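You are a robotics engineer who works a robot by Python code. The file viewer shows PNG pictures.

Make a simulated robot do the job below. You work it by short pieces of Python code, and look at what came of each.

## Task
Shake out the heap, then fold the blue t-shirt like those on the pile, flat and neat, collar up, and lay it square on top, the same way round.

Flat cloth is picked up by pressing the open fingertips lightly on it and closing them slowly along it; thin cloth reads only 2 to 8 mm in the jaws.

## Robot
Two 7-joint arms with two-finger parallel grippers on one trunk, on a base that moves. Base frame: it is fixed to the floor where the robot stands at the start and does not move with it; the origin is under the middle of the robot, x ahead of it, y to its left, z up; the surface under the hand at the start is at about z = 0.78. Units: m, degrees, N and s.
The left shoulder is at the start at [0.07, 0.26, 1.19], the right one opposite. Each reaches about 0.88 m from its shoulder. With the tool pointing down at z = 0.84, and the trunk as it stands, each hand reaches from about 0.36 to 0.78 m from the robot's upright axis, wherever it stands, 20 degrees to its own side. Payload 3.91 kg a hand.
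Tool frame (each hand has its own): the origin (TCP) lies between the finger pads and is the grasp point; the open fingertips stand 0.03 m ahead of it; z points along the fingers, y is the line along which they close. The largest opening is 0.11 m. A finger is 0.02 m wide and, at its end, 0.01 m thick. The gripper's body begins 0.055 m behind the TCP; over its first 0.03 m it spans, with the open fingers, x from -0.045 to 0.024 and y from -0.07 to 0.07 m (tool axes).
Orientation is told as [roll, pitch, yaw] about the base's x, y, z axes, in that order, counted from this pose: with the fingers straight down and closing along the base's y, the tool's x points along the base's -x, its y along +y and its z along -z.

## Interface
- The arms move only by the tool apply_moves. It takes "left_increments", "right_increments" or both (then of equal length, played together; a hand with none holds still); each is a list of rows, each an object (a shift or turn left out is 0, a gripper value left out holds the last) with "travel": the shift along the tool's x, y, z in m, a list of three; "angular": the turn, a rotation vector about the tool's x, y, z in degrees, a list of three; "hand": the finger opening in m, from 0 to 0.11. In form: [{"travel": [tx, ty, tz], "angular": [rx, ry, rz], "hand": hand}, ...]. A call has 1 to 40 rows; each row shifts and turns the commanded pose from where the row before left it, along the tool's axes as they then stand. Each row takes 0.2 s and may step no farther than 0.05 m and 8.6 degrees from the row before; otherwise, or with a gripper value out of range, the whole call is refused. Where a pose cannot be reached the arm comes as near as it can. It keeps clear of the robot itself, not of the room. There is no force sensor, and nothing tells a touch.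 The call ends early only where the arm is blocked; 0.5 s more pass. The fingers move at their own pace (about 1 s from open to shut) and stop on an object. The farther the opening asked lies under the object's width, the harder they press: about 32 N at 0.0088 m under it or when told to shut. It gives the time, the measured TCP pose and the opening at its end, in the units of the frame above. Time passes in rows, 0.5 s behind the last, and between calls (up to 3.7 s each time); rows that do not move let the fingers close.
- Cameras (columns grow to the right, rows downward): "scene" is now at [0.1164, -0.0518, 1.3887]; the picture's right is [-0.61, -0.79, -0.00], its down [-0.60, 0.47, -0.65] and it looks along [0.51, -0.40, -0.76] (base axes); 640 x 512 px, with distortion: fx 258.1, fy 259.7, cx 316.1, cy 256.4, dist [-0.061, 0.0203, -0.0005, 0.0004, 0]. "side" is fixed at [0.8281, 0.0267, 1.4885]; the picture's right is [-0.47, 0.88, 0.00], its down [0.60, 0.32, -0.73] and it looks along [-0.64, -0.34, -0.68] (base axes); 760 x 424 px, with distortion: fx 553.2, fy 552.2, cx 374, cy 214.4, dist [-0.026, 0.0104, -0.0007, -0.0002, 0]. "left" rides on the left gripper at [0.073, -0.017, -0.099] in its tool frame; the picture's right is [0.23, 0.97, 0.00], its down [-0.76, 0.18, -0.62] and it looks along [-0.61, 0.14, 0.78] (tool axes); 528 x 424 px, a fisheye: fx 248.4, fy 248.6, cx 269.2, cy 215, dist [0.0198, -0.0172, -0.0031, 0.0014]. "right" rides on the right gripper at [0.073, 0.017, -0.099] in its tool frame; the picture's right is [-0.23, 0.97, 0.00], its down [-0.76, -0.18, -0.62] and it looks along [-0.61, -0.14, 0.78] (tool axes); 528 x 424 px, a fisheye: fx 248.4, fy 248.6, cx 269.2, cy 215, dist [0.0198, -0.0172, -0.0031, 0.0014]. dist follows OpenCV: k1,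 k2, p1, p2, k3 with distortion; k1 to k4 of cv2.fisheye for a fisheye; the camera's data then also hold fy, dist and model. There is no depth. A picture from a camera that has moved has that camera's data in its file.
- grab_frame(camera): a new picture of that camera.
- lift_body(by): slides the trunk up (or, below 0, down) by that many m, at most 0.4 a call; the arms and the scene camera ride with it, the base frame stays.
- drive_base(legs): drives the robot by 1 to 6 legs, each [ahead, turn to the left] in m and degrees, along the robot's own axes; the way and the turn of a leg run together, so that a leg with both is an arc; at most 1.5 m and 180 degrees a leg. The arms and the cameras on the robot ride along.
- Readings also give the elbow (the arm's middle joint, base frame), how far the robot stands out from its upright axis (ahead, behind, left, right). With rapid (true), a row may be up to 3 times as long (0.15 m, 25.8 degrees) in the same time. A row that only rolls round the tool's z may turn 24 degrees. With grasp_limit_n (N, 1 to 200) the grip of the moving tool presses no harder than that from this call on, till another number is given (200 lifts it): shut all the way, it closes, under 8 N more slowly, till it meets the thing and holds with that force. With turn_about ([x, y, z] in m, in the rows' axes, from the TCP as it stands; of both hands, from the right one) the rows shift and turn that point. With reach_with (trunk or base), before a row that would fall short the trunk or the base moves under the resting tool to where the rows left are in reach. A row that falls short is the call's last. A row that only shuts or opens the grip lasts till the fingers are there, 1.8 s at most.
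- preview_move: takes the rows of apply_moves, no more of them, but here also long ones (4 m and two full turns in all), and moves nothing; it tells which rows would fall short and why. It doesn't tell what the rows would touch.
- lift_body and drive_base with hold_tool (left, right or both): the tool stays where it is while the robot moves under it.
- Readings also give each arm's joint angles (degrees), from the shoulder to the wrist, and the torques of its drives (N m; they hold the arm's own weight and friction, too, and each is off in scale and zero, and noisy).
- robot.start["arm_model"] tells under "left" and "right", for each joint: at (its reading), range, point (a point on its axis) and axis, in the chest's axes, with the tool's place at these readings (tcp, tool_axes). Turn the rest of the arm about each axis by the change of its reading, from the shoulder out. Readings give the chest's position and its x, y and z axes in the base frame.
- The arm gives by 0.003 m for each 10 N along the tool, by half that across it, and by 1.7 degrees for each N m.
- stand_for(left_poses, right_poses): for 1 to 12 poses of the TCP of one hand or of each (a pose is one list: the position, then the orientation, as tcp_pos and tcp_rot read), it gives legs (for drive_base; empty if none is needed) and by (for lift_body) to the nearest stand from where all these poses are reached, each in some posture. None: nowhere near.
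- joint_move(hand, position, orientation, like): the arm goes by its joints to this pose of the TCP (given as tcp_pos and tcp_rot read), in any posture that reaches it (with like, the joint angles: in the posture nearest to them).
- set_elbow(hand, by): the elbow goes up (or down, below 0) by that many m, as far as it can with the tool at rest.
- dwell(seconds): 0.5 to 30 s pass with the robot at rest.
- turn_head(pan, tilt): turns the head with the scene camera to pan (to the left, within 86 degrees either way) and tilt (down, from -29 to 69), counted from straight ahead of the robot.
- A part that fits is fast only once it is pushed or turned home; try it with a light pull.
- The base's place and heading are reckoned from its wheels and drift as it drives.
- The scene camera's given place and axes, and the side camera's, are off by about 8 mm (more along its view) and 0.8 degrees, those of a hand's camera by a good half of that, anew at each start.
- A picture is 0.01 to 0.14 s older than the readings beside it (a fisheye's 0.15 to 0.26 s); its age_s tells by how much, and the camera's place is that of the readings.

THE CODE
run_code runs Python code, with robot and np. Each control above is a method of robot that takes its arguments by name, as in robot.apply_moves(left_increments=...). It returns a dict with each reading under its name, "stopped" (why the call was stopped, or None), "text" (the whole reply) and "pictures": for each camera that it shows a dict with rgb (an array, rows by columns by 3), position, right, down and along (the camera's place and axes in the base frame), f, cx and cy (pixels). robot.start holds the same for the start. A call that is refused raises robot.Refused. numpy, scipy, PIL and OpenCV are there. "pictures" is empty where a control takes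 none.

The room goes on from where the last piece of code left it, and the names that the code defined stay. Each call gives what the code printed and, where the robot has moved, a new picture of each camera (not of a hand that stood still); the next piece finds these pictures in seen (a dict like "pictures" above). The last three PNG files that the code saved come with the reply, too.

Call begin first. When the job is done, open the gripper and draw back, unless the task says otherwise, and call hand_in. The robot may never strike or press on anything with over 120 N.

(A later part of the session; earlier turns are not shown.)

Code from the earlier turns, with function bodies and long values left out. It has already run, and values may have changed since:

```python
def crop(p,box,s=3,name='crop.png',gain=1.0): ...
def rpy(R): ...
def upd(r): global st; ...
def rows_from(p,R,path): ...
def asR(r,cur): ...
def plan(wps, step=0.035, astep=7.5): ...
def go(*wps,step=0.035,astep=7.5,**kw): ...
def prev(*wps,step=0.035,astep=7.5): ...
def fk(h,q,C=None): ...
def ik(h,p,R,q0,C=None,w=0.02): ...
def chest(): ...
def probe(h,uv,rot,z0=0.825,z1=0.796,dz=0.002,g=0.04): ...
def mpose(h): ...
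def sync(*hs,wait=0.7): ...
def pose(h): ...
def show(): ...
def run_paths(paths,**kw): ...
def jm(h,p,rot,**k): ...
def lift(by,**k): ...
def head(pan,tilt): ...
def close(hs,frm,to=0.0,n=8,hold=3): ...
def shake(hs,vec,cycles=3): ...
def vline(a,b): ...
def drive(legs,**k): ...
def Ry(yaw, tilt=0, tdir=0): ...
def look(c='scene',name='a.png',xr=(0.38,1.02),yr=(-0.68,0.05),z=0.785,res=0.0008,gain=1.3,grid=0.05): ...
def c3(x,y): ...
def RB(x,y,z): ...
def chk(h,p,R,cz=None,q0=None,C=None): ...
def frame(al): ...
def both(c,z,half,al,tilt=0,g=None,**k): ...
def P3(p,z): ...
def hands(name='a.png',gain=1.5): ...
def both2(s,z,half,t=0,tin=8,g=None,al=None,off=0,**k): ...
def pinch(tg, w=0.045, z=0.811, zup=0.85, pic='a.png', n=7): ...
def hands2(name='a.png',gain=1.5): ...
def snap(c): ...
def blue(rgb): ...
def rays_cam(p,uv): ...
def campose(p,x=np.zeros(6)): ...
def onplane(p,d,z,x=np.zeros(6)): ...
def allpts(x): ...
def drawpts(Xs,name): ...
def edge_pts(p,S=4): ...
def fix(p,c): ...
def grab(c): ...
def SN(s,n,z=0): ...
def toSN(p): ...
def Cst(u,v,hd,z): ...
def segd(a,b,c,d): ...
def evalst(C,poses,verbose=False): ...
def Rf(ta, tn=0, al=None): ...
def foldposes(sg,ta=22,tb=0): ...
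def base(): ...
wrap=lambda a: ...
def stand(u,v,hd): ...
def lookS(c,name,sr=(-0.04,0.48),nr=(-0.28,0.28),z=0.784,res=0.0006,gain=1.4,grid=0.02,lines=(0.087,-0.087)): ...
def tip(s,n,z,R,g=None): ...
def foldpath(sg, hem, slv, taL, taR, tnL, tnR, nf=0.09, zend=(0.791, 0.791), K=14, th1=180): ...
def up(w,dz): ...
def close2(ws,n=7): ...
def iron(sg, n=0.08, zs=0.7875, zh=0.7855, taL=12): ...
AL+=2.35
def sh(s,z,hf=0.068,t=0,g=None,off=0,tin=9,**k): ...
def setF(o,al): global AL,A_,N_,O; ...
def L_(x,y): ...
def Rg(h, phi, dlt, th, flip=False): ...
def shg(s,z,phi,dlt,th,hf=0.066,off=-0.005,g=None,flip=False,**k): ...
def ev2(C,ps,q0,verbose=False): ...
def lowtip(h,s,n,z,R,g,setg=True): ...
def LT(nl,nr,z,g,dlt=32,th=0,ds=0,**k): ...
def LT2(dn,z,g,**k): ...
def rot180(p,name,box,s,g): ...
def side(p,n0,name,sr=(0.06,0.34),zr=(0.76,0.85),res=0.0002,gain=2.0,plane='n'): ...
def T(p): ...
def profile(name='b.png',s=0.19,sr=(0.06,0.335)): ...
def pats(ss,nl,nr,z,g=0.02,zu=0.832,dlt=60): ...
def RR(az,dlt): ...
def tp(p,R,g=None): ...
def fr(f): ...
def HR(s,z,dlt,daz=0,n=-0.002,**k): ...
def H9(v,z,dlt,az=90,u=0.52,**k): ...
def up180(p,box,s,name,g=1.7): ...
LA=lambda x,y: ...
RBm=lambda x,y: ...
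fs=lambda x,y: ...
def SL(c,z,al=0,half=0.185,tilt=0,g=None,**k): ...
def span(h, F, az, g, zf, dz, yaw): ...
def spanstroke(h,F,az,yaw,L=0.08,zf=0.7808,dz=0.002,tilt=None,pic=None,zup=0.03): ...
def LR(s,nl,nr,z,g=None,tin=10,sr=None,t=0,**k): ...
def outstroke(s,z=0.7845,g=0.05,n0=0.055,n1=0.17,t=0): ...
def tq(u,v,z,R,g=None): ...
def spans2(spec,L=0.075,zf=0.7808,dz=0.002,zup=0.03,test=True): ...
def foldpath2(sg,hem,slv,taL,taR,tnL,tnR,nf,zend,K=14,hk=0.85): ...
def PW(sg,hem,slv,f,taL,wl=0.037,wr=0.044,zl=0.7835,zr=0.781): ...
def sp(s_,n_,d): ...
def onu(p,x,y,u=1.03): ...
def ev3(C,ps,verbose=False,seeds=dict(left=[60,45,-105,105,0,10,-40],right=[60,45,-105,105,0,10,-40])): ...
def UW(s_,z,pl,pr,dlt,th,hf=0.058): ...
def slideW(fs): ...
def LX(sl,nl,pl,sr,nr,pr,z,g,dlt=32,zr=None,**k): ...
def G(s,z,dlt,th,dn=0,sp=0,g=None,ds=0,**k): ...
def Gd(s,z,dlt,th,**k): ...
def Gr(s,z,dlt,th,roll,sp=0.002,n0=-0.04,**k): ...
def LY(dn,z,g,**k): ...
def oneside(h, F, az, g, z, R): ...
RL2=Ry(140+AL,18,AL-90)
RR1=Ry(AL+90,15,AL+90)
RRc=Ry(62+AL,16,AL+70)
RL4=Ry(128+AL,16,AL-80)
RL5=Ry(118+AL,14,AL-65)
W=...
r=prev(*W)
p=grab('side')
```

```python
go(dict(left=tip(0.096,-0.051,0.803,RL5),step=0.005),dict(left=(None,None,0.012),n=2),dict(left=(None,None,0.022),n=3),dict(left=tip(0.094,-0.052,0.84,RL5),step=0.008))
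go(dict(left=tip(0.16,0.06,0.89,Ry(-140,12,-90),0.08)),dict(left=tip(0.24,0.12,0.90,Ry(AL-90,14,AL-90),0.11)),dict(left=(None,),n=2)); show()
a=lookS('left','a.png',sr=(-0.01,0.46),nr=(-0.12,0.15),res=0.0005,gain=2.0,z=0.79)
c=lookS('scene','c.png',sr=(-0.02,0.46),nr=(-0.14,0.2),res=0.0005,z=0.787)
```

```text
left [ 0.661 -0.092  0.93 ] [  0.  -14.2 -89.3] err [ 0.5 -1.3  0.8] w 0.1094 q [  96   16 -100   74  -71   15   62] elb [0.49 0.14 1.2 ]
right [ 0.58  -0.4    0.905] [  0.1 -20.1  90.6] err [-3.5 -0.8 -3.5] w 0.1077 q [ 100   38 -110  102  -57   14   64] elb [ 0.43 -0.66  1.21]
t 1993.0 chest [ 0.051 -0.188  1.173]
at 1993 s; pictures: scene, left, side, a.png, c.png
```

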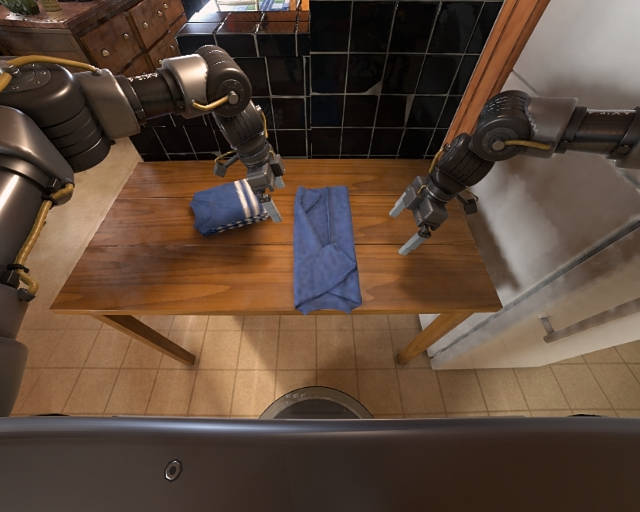

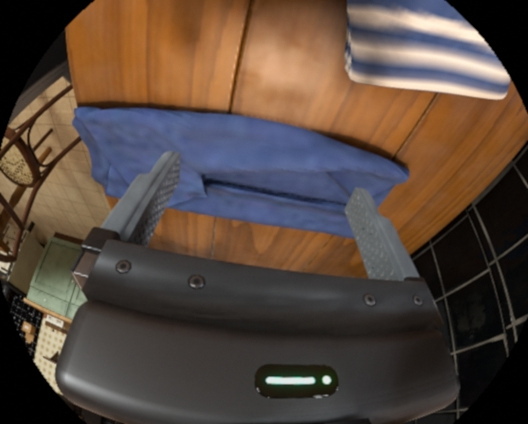

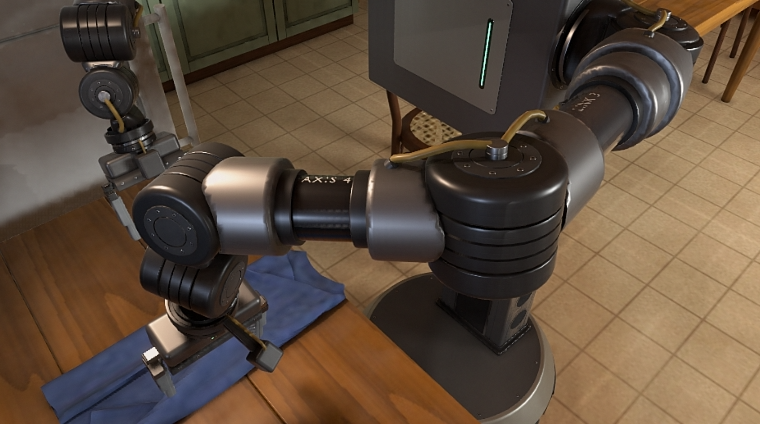

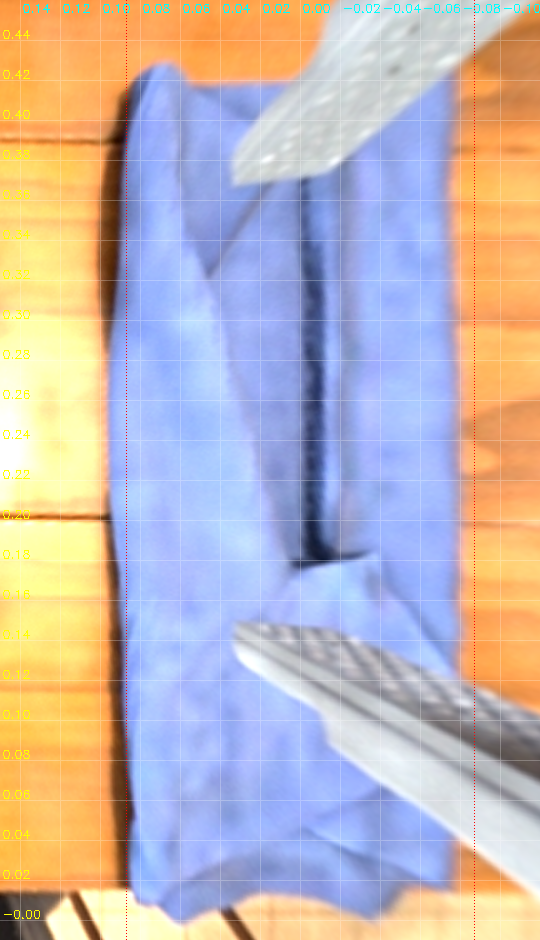

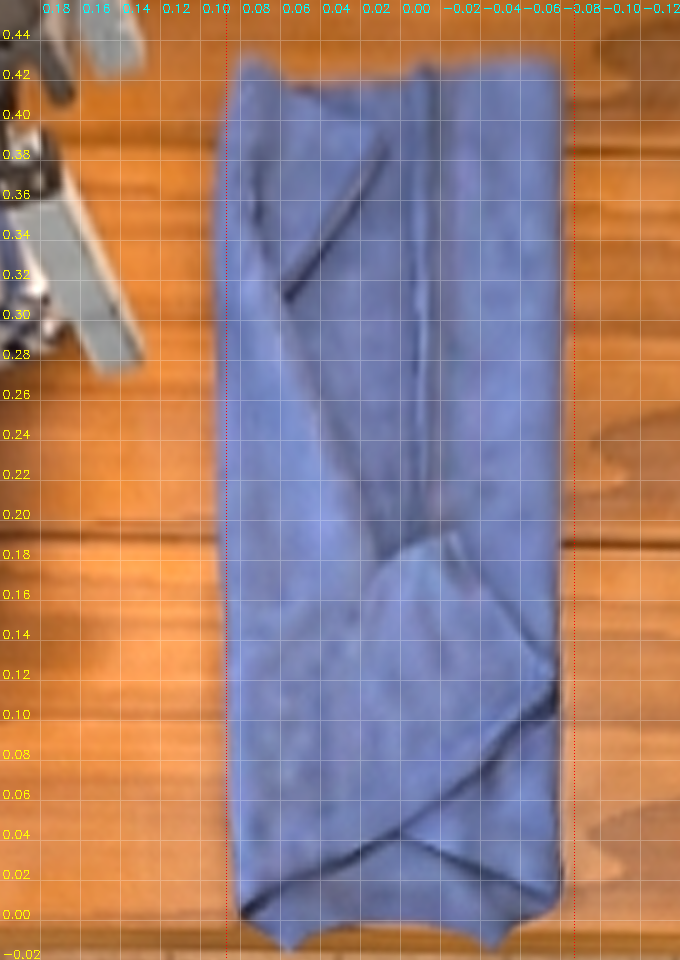

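```python
go(dict(right=tip(0.16,-0.06,0.88,Ry(AL+90,12,AL+90),0.04),left=tip(0.25,0.07,0.90,Ry(AL-90,14,AL-90),0.0)))
r=drive([[0.12,0]]); print(r['stopped'],base()); show()
RP=Ry(AL+90,14,AL+90); RD=Ry(AL-90,12,AL-60)
W=[dict(right=tip(0.245,-0.045,0.82,RP,0.04),left=tip(0.376,0.036,0.83,RD,0.0)),dict(left=(None,),n=3)]
r=prev(*W,dict(left=tip(0.42,0.04,0.786,RD)))
if 'short' not in r['text']:
    go(*W); show()
    a=lookS('left','a.png',sr=(0.26,0.46),nr=(-0.1,0.12),res=0.00022,gain=2.0,z=0.787,grid=0.01)
    b=lookS('right','b.png',sr=(0.26,0.46),nr=(-0.1,0.12),res=0.00022,gain=2.2,z=0.787,grid=0.01)
```

```text
None (np.float64(0.16912741078753438), np.float64(-0.1885081401963974), -0.6999999999999993)
left [ 0.793 -0.143  0.928] [  0.3 -14.  -89.4] err [0. 0. 0.] w 0.0 q [  96    8 -100   66  -71   16   62] elb [0.62 0.09 1.21]
right [ 0.703 -0.289  0.907] [  0.2 -11.9  90.4] err [0. 0. 0.] w 0.0397 q [ 100   19 -108   97  -62   11   78] elb [ 0.6  -0.55  1.22]
t 1996.5 chest [ 0.173 -0.189  1.171]
every row is in reach
left [ 0.797 -0.175  0.859] [  5.8 -10.3 -89.8] err [ 2.6  0.7 -0.3] w 0.0 q [  90    2 -103   63  -66    6   64] elb [0.63 0.05 1.16]
right [ 0.666 -0.269  0.847] [  0.  -13.9  90.4] err [-1.1  1.7 -1.7] w 0.0397 q [  93   19 -109  102  -58    1   82] elb [ 0.61 -0.55  1.18]
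t 1997.9 chest [ 0.174 -0.189  1.171]
at 1998 s; pictures: scene, right, left, side, a.png, b.png
```

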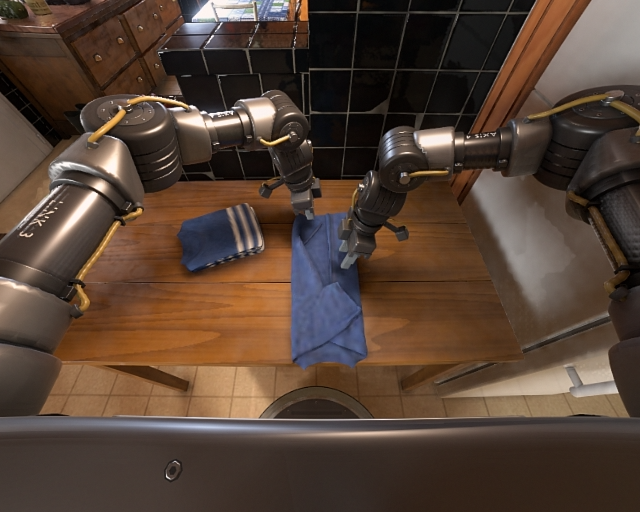

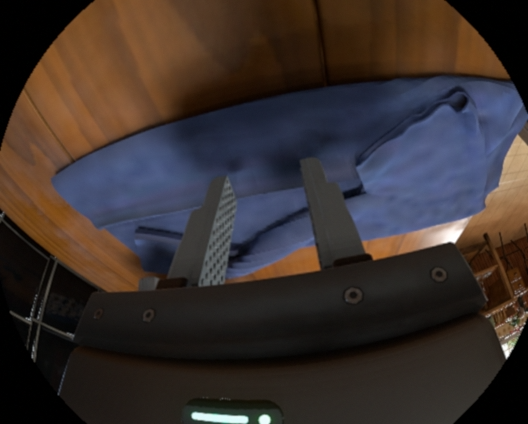

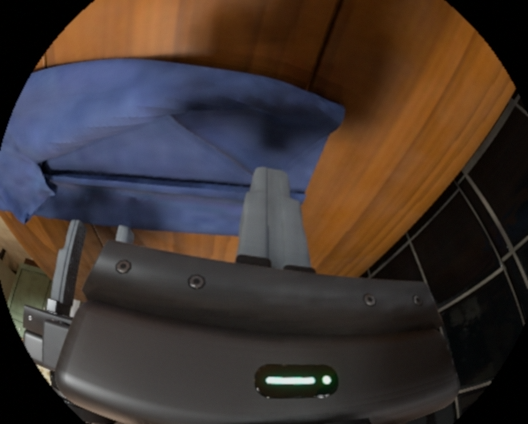

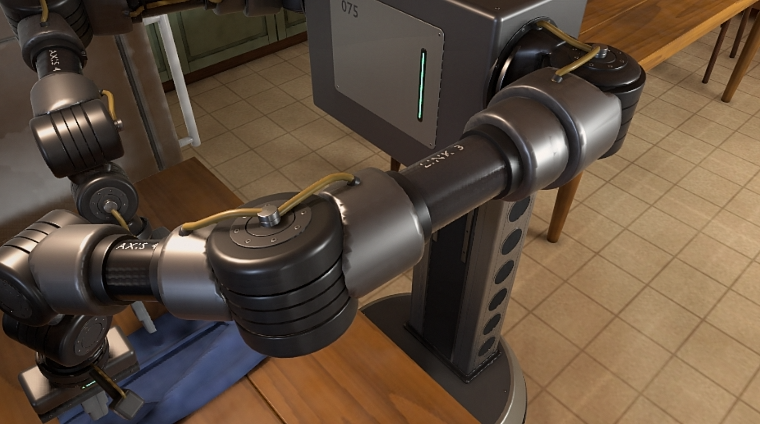

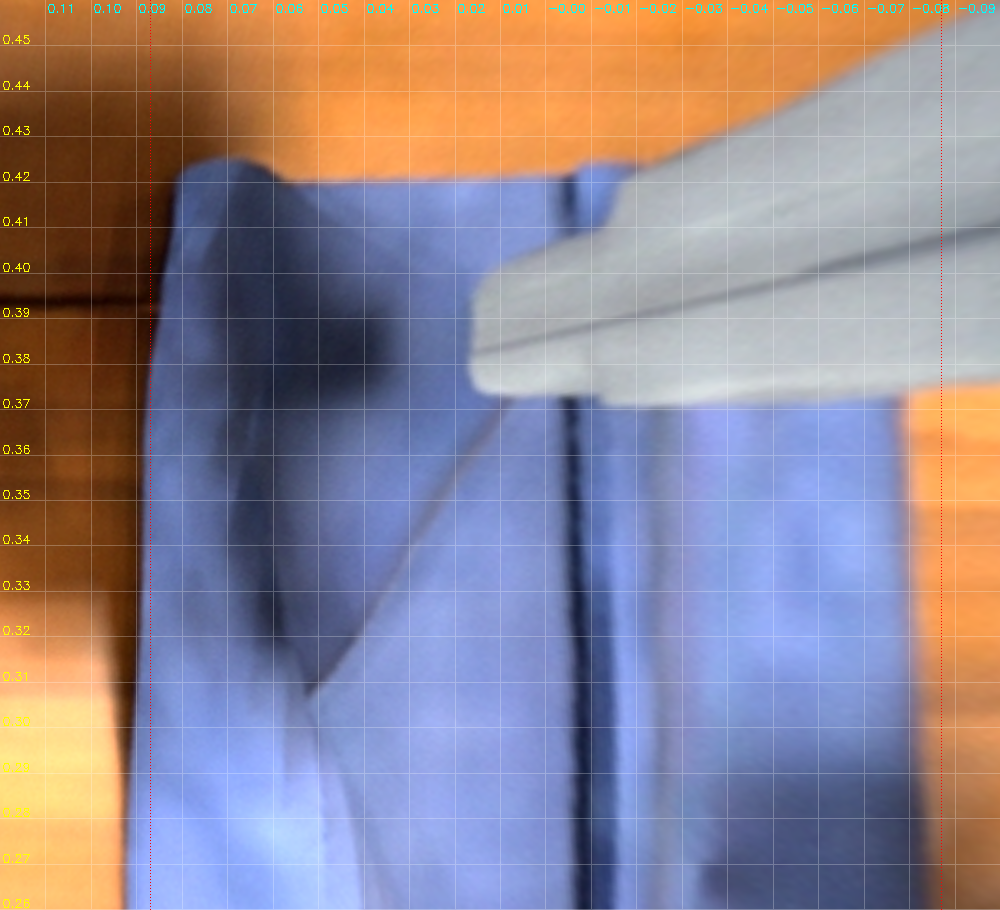

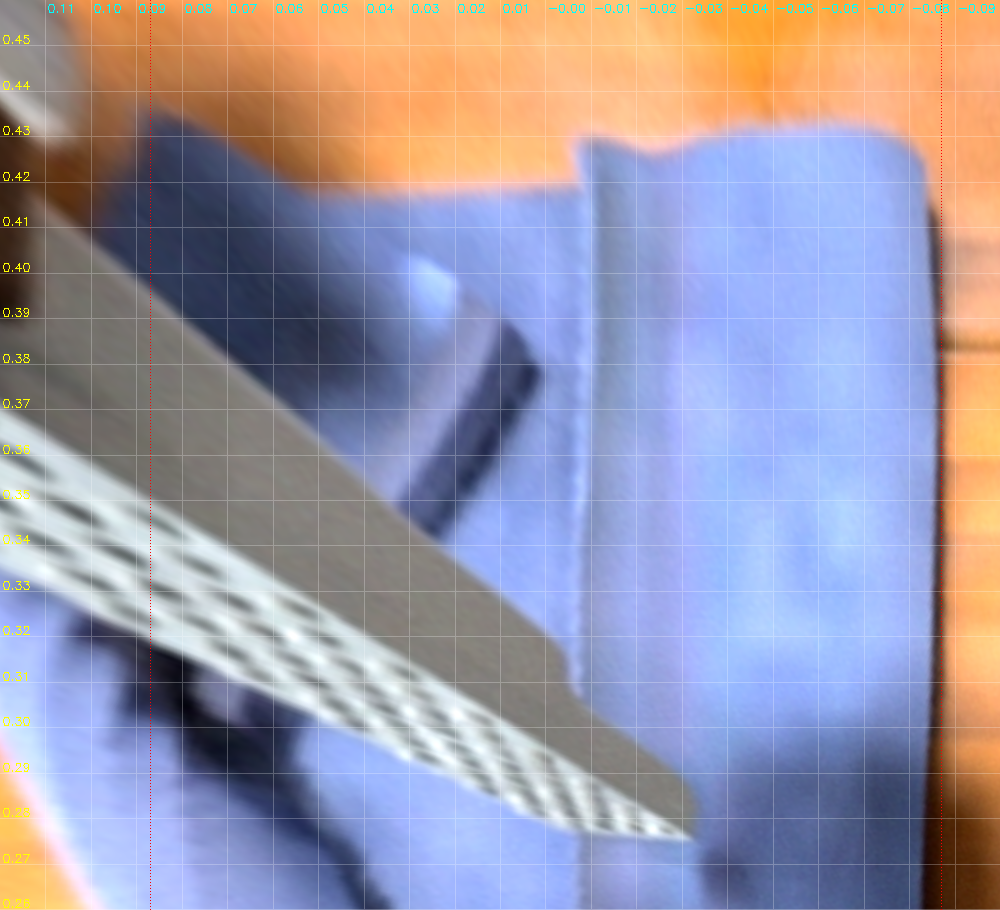

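```python
RD=Ry(AL-90,8,AL-60)
W=[dict(right=tip(0.245,-0.045,0.80,RP),left=tip(0.370,0.031,0.80,RD)),dict(right=tip(0.245,-0.045,0.7855,RP),left=tip(0.370,0.031,0.7872,RD),step=0.005),dict(left=(None,),n=1),
   dict(left=tip(0.386,0.020,0.7872,RD),step=0.005),dict(left=tip(0.404,0.014,0.7872,RD),step=0.005),dict(left=(None,),n=2)]
r=prev(*W); assert 'short' not in r['text']
go(*W); show()
crop(grab('left'),(60,20,400,260),3.8,'a.png',2.0)
go(dict(left=tip(0.404,0.014,0.81,RD),step=0.008),dict(left=tip(0.35,0.05,0.87,RD,0.11)),dict(left=(None,),n=4))
a=lookS('left','b.png',sr=(0.16,0.46),nr=(-0.1,0.12),res=0.0003,gain=2.0,z=0.787,grid=0.01)
c=lookS('scene','c.png',sr=(-0.02,0.46),nr=(-0.14,0.2),res=0.0005,z=0.787)
```

```text
every row is in reach
left [ 0.825 -0.198  0.817] [  3.9  -6.9 -89.7] err [ 1.3  1.8 -0. ] w 0.0 q [  86  -13 -115   33  -65   19   53] elb [ 0.61 -0.04  1.13]
right [ 0.667 -0.27   0.816] [ -0.1 -13.9  90.4] err [-0.2  0.8  1. ] w 0.0397 q [  90   18 -112  100  -55   -1   80] elb [ 0.61 -0.54  1.16]
t 2001.9 chest [ 0.173 -0.189  1.171]
at 2004 s; pictures: scene, right, left, side, a.png, b.png, c.png
```

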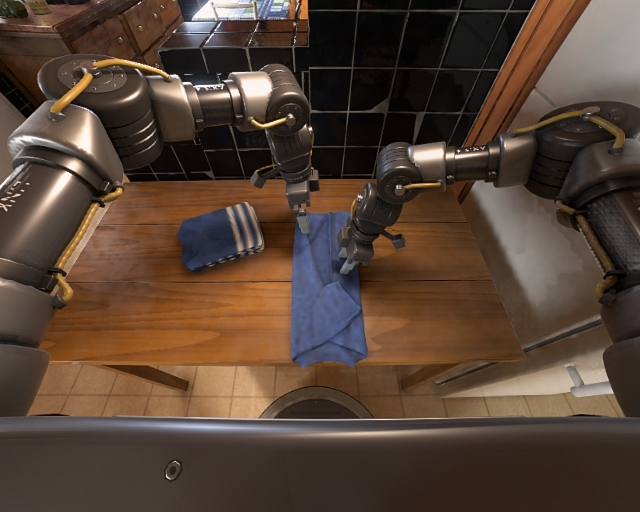

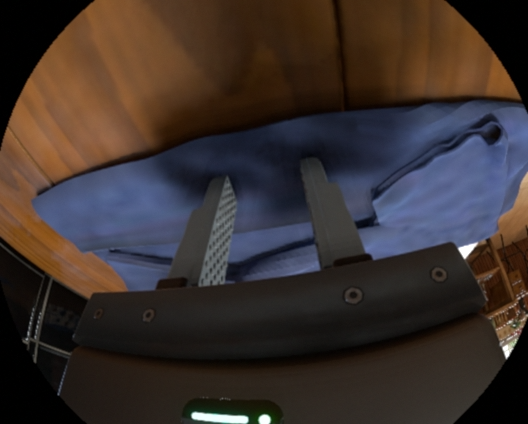

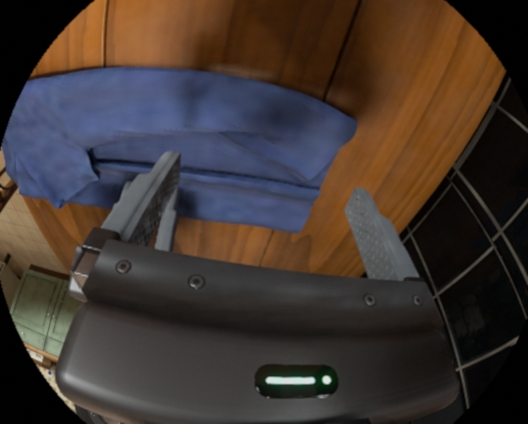

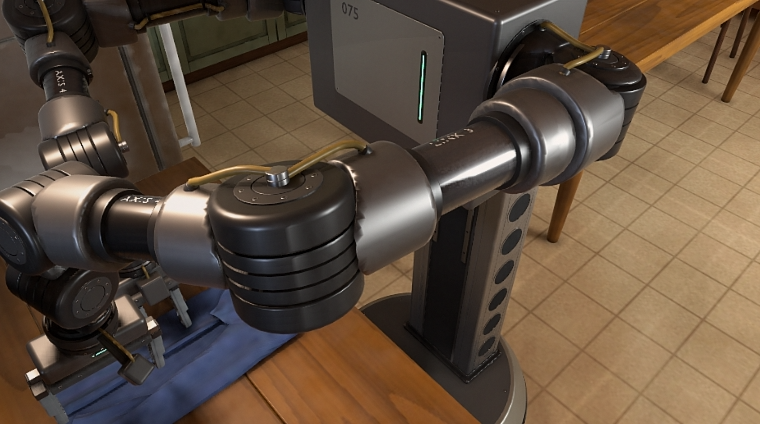

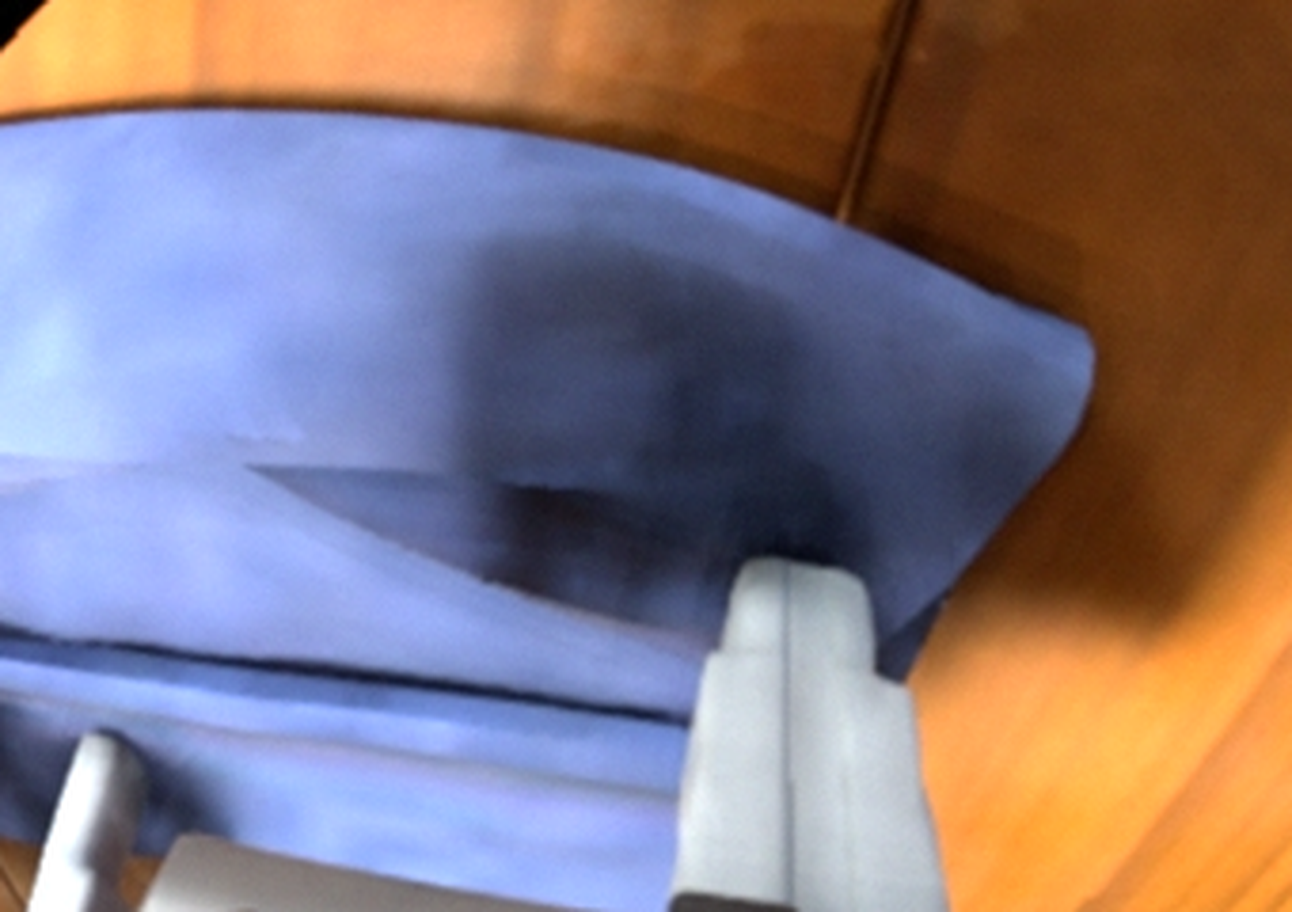

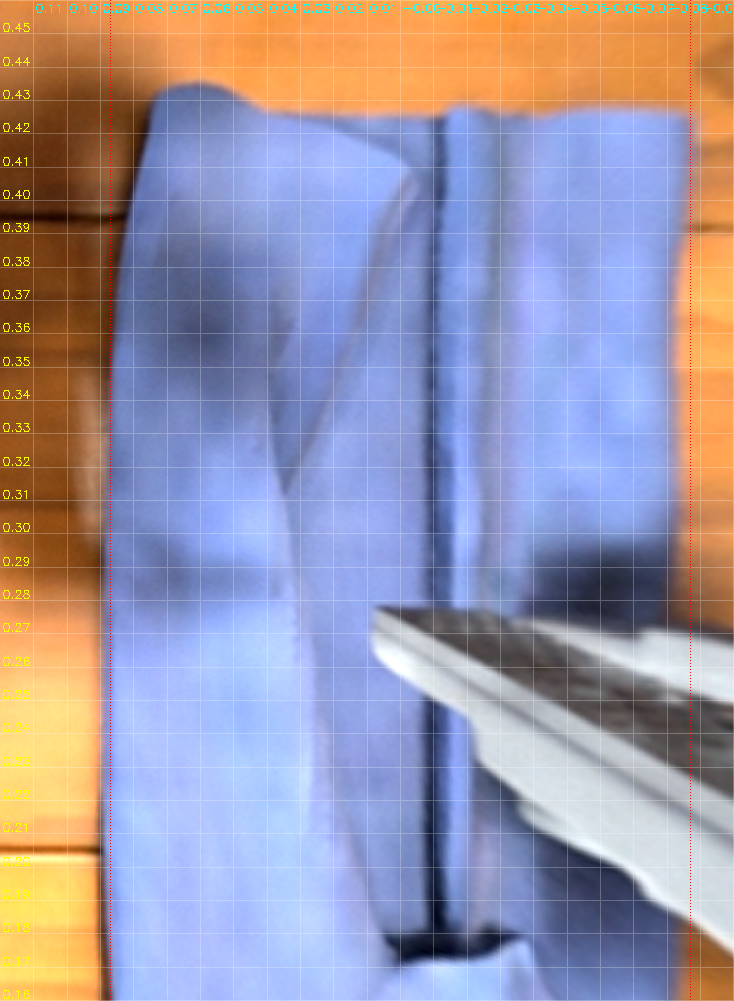

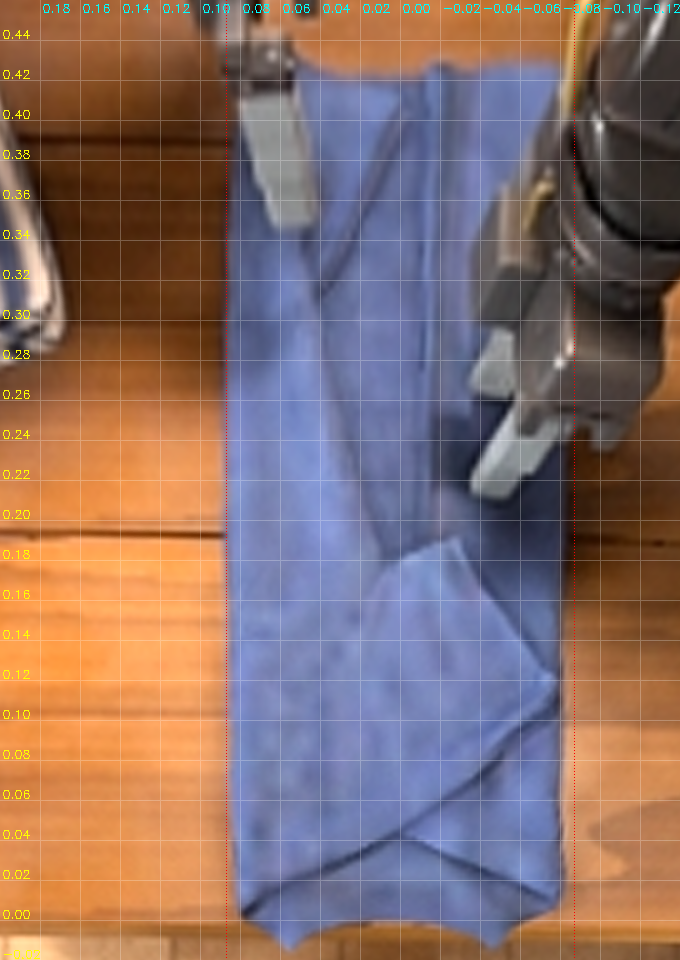

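```python
RP2=Ry(AL+90,12,AL+90); RD=Ry(AL-90,12,AL-20)
go(dict(right=tip(0.245,-0.045,0.82,RP)),dict(right=tip(0.15,0.022,0.825,RP2,0.0),left=tip(0.372,0.024,0.83,RD,0.0)),dict(left=(None,),n=4))
W=[dict(right=tip(0.15,0.022,0.80,RP2),left=tip(0.372,0.024,0.80,RD)),dict(right=tip(0.15,0.022,0.7868,RP2),left=tip(0.372,0.024,0.7870,RD),step=0.005),dict(left=(None,),n=1),
   dict(left=tip(0.418,0.028,0.7870,RD),step=0.005),dict(left=(None,),n=2)]
r=prev(*W); assert 'short' not in r['text']
go(*W); show()
crop(grab('left'),(20,20,400,260),3.5,'a.png',2.0)
go(dict(left=tip(0.418,0.028,0.81,RD),step=0.008),dict(left=tip(0.35,0.06,0.87,Ry(AL-90,8,AL-60),0.11)),dict(left=(None,),n=4))
a=lookS('left','b.png',sr=(0.16,0.46),nr=(-0.1,0.12),res=0.0003,gain=2.0,z=0.787,grid=0.01)
c=lookS('scene','c.png',sr=(-0.02,0.46),nr=(-0.14,0.2),res=0.0005,z=0.787)
```

```text
every row is in reach
left [ 0.834 -0.186  0.817] [ 11.  -4. -90.] err [0.4 1.  0.4] w 0.0 q [  87   -9 -114   43  -61    8   58] elb [ 0.61 -0.02  1.14]
right [ 0.572 -0.202  0.817] [ -0.4 -12.1  90.3] err [-0.3  1.   1.2] w 0.0 q [  88    8 -109  112  -61  -12  100] elb [ 0.62 -0.48  1.15]
t 2009.3 chest [ 0.171 -0.189  1.177]
at 2011 s; pictures: scene, right, left, side, a.png, b.png, c.png
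```

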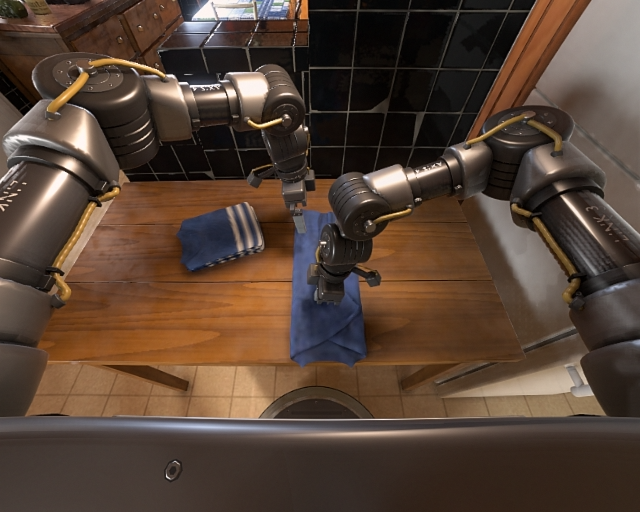

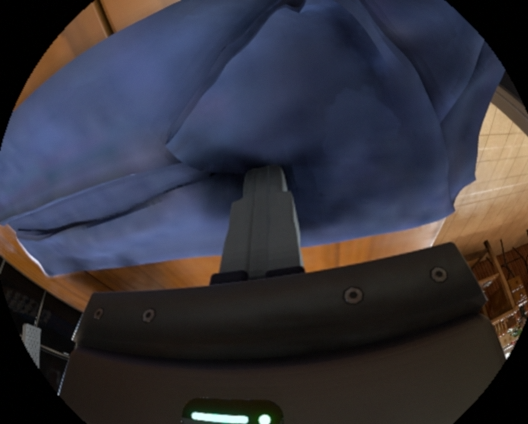

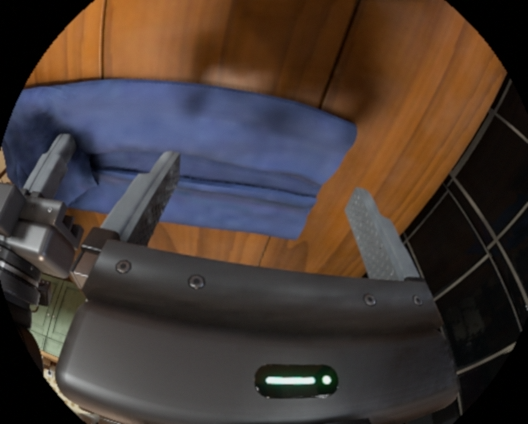

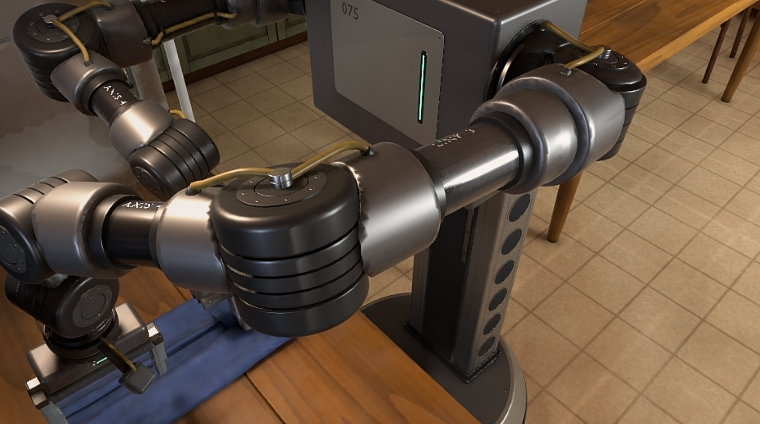

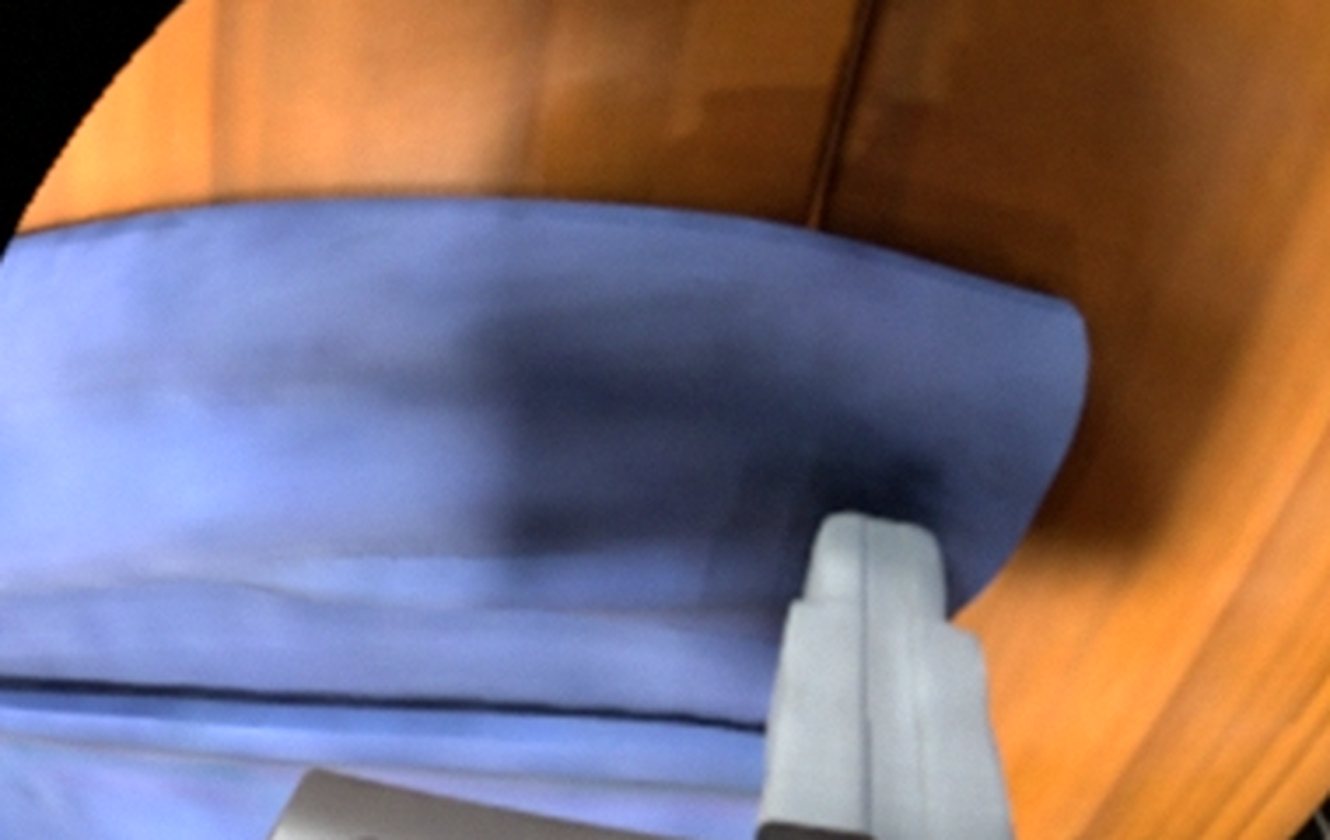

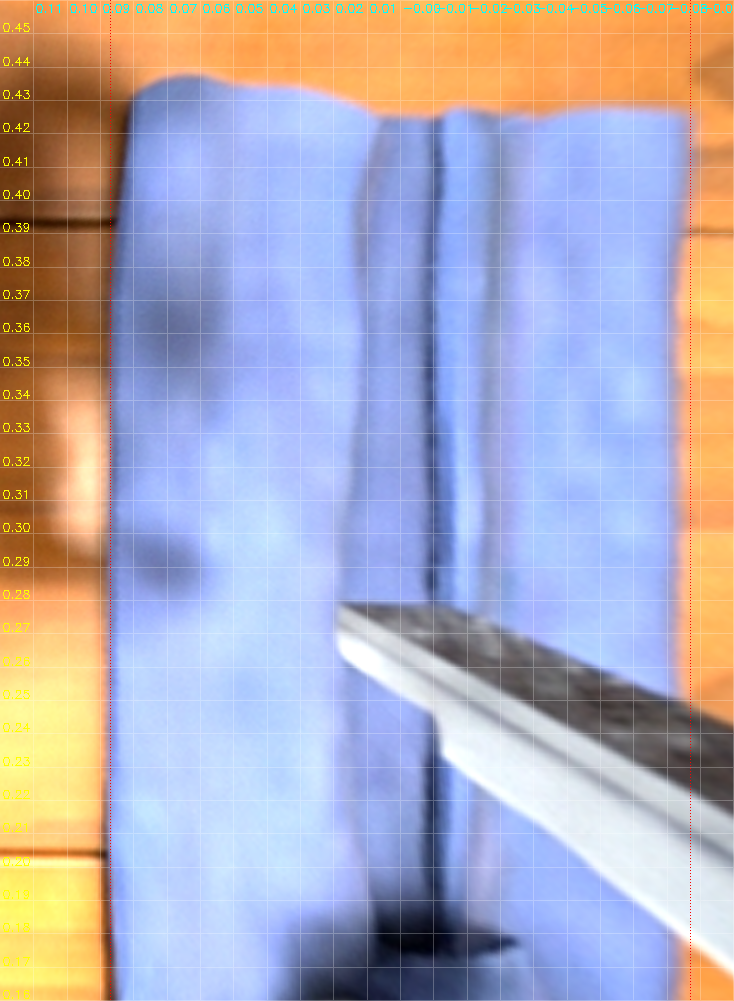

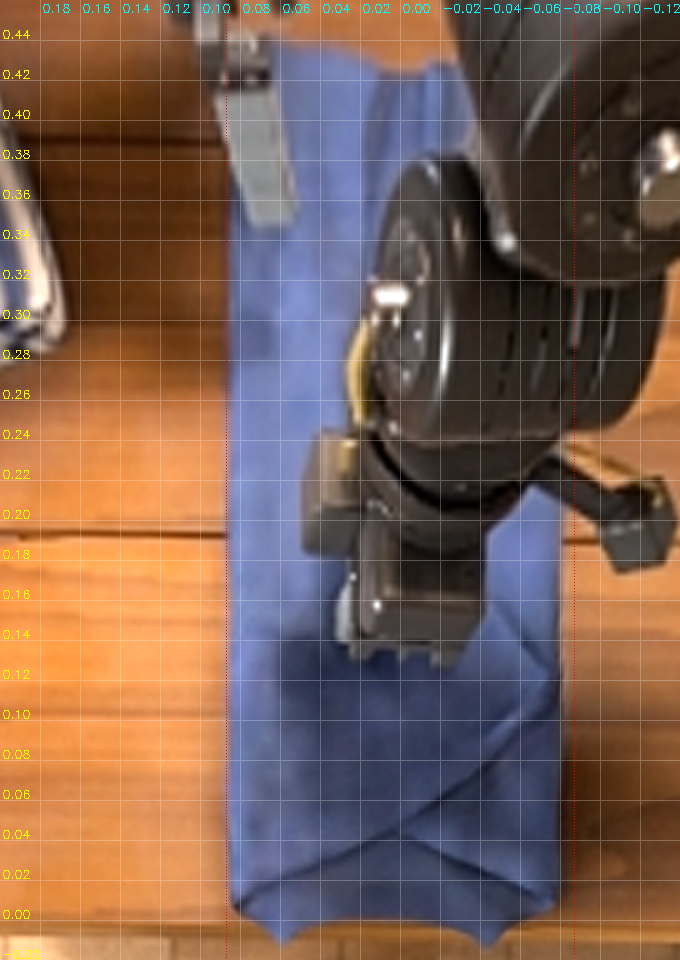

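```python
go(dict(right=tip(0.15,0.022,0.82,RP2),step=0.01),dict(right=tip(0.17,-0.08,0.87,RP2,0.0)))
YL=AL-90; YR=AL+90
ok=spans2({'left':(*sp(0.205,0.027,0),YL)},L=0.105,zf=0.7835,dz=0.003)
ok=spans2({'left':(*sp(0.305,0.026,0),YL)},L=0.11,zf=0.7835,dz=0.003)
ok=spans2({'left':(*sp(0.225,0.0775,0),YL)},L=0.10,zf=0.783,dz=0.003)
ok=spans2({'left':(*sp(0.320,0.076,-2),YL-2)},L=0.105,zf=0.783,dz=0.003)
go(dict(left=tip(0.33,0.06,0.88,Ry(AL-90,8,AL-60),0.11)),dict(left=(None,),n=3))
a=lookS('left','b.png',sr=(0.16,0.46),nr=(-0.1,0.12),res=0.0003,gain=2.0,z=0.787,grid=0.01)
c=lookS('scene','c.png',sr=(-0.02,0.46),nr=(-0.14,0.2),res=0.0005,z=0.787)
```

```text
every row is in reach
left [ 0.684 -0.19   0.816] [  0.9   0.  -89.4] err [0.1 1.2 0.5] w 0.1053 q [  89   -3 -114   80  -66    2   85] elb [0.62 0.02 1.17]
right [ 0.592 -0.304  0.898] [ -0.3 -12.1  90.3] err [-0.6  1.4 -1.1] w 0.0 q [  95   25 -106  122  -63   -5   95] elb [ 0.59 -0.58  1.22]
t 2019.8 chest [ 0.172 -0.19   1.195]
every row is in reach
left [ 0.784 -0.191  0.815] [  1.1   0.2 -89.6] err [-1.6  0.1  0.1] w 0.11 q [  87  -14 -122   42  -65   19   62] elb [ 0.6  -0.05  1.16]
right [ 0.592 -0.304  0.898] [ -0.3 -12.1  90.3] err [-0.8  1.5 -1. ] w 0.0 q [  95   25 -106  122  -63   -5   95] elb [ 0.59 -0.58  1.22]
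t 2026.3 chest [ 0.172 -0.19   1.195]
every row is in reach
left [ 0.702 -0.14   0.816] [  0.9  -0.4 -89.8] err [1.6 0.7 1.5] w 0.0996 q [  88    4 -111   82  -68    0   78] elb [0.62 0.07 1.16]
right [ 0.592 -0.304  0.898] [ -0.3 -12.1  90.3] err [-0.5  1.4 -1.1] w 0.0 q [  96   25 -106  123  -64   -4   95] elb [ 0.6  -0.59  1.22]
t 2033.8 chest [ 0.172 -0.189  1.191]
every row is in reach
left [ 0.798 -0.143  0.814] [  0.9  -0.1 -91.7] err [ 0.4  0.6 -0.1] w 0.1051 q [  87   -6 -117   46  -67   15   56] elb [ 0.62 -0.    1.16]
right [ 0.592 -0.304  0.898] [ -0.3 -12.1  90.3] err [-0.8  1.6 -1. ] w 0.0 q [  96   25 -106  123  -64   -4   95] elb [ 0.6  -0.59  1.22]
t 2040.3 chest [ 0.172 -0.19   1.191]
at 2043 s; pictures: scene, right, left, side, b.png, c.png
```

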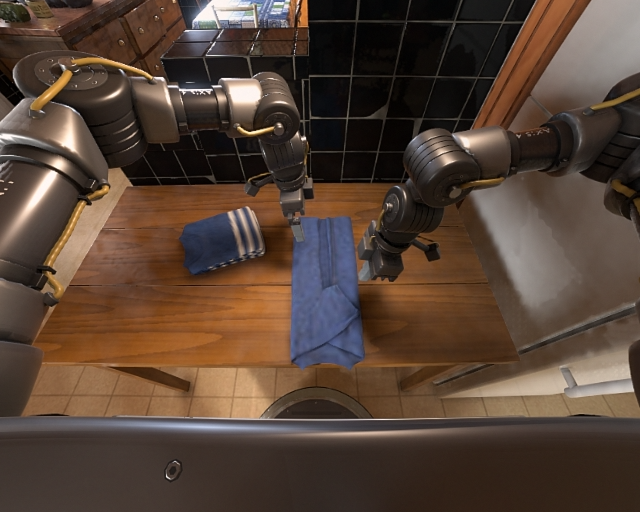

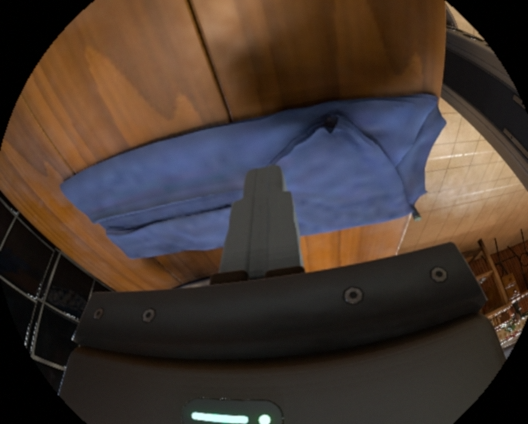

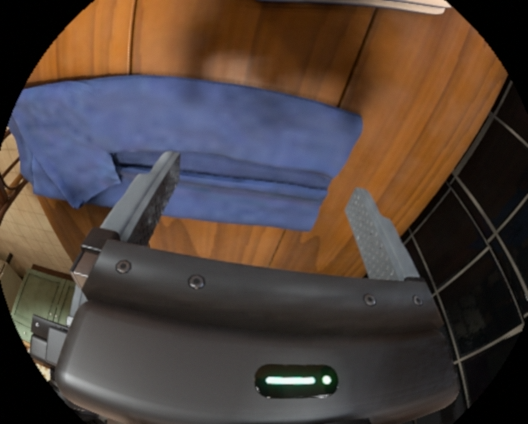

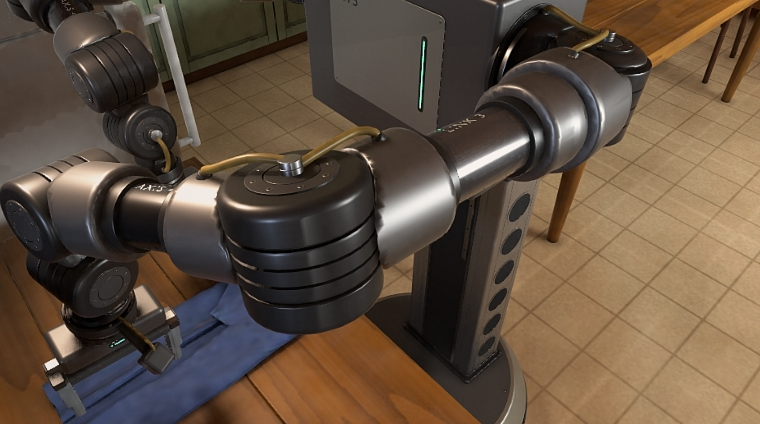

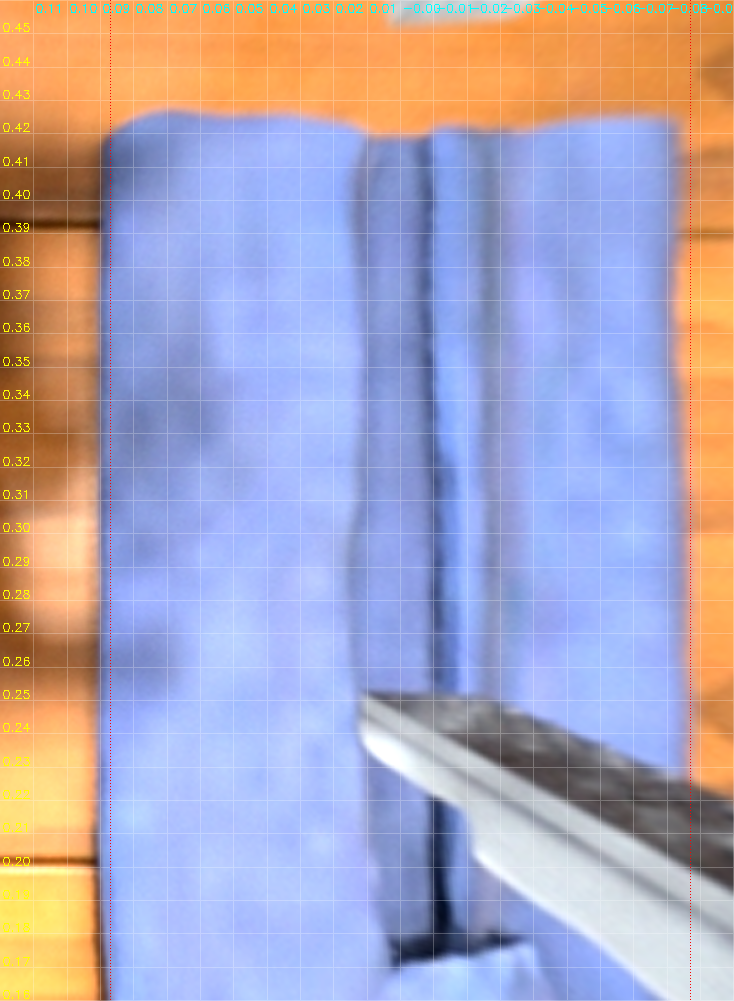

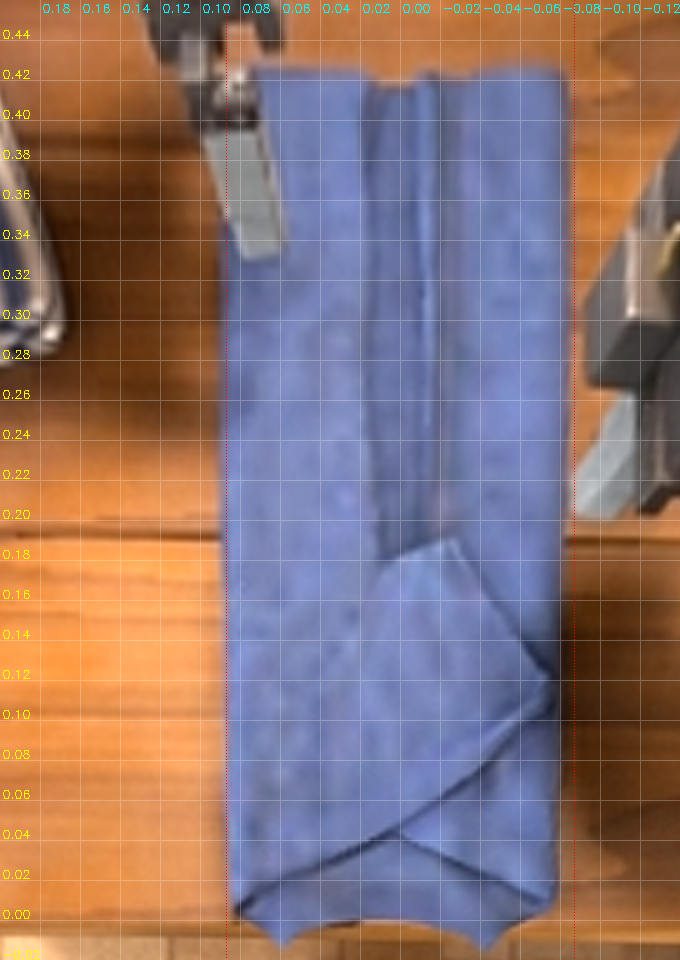

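```python
go(dict(left=tip(0.26,0.07,0.88,Ry(AL-90,10,AL-90),0.0),right=tip(0.22,-0.13,0.89,RP2,0.0)))
r=drive([[-0.12,0]]); print(r['stopped'],base()); show()
go(dict(left=tip(0.10,0.04,0.86,Ry(-170,8,-90),0.0)))
ok=spans2({'left':(*sp(0.054,0.034,-62),AL+118+90-90+0 if False else AL+208)},L=0.108,zf=0.7865,dz=0.0025)
ok=spans2({'left':(*sp(0.135,0.035,-52),AL+218)},L=0.085,zf=0.7865,dz=0.0025)
ok=spans2({'left':(*sp(0.225,0.078,180),YL)},L=0.10,zf=0.783,dz=0.003)
ok=spans2({'left':(*sp(0.135,0.077,180),YL)},L=0.105,zf=0.7835,dz=0.003)
go(dict(left=tip(0.13,0.10,0.88,Ry(AL-90,14,AL-90),0.11)),dict(left=(None,),n=3))
a=lookS('left','a.png',sr=(-0.01,0.26),nr=(-0.12,0.12),res=0.00027,gain=2.0,z=0.79,grid=0.01)
b=lookS('right','b.png',sr=(-0.01,0.26),nr=(-0.12,0.12),res=0.00027,gain=2.2,z=0.79,grid=0.01)
c=lookS('scene','c.png',sr=(-0.02,0.46),nr=(-0.14,0.2),res=0.0005,z=0.787)
```

```text
None (np.float64(0.05263661878969491), np.float64(-0.18818351777557019), -0.6000000000000014)
left [ 0.565 -0.141  0.909] [  0.  -10.1 -89.6] err [0. 0. 0.] w 0.0 q [  95   14 -101   97  -70    5   85] elb [0.5  0.13 1.21]
right [ 0.524 -0.353  0.919] [ -0.2 -12.   90.3] err [0. 0. 0.] w 0.0 q [  99   32 -106  115  -65    4   82] elb [ 0.45 -0.63  1.23]
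t 2046.1 chest [ 0.052 -0.188  1.184]
every row is in reach
left [ 0.501 -0.236  0.818] [   1.3   -0.1 -151.5] err [-2.4  0.9 -0. ] w 0.1083 q [  93   -8 -112   90  -66    2   37] elb [ 0.5  -0.02  1.17]
right [ 0.524 -0.353  0.919] [ -0.2 -12.   90.3] err [ 0.2 -0.  -0.2] w 0.0 q [ 101   32 -105  116  -66    6   83] elb [ 0.45 -0.63  1.22]
t 2054.3 chest [ 0.053 -0.187  1.167]
every row is in reach
left [ 0.585 -0.222  0.818] [   1.3    0.1 -141.5] err [-0.9 -0.6  0.3] w 0.0846 q [  91   -8 -114   72  -66    8   30] elb [ 0.5  -0.01  1.17]
right [ 0.524 -0.352  0.919] [ -0.2 -12.   90.3] err [ 0.2  0.2 -0.1] w 0.0 q [ 100   32 -105  115  -66    5   83] elb [ 0.45 -0.63  1.23]
t 2060.9 chest [ 0.053 -0.188  1.177]
every row is in reach
left [ 0.592 -0.142  0.816] [ -1.7   0.1 -89.6] err [-0.3 -0.8  1.9] w 0.0995 q [  90    3 -112   78  -69    6   77] elb [0.5  0.06 1.17]
right [ 0.524 -0.353  0.919] [ -0.2 -12.   90.3] err [ 0.2 -0.  -0.2] w 0.0 q [ 100   32 -105  115  -66    5   82] elb [ 0.45 -0.63  1.23]
t 2069.1 chest [ 0.053 -0.188  1.178]
every row is in reach
left [ 0.5   -0.143  0.816] [ -1.5   0.  -89.4] err [0.1 0.2 1.4] w 0.1047 q [  92    5 -113  103  -67   -1   98] elb [0.5  0.08 1.17]
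right [ 0.525 -0.353  0.919] [ -0.2 -12.   90.3] err [ 0.3  0.  -0.2] w 0.0 q [ 101   32 -105  116  -66    6   83] elb [ 0.45 -0.63  1.23]
t 2075.7 chest [ 0.054 -0.188  1.17 ]
at 2078 s; pictures: scene, right, left, side, a.png, b.png, c.png
```

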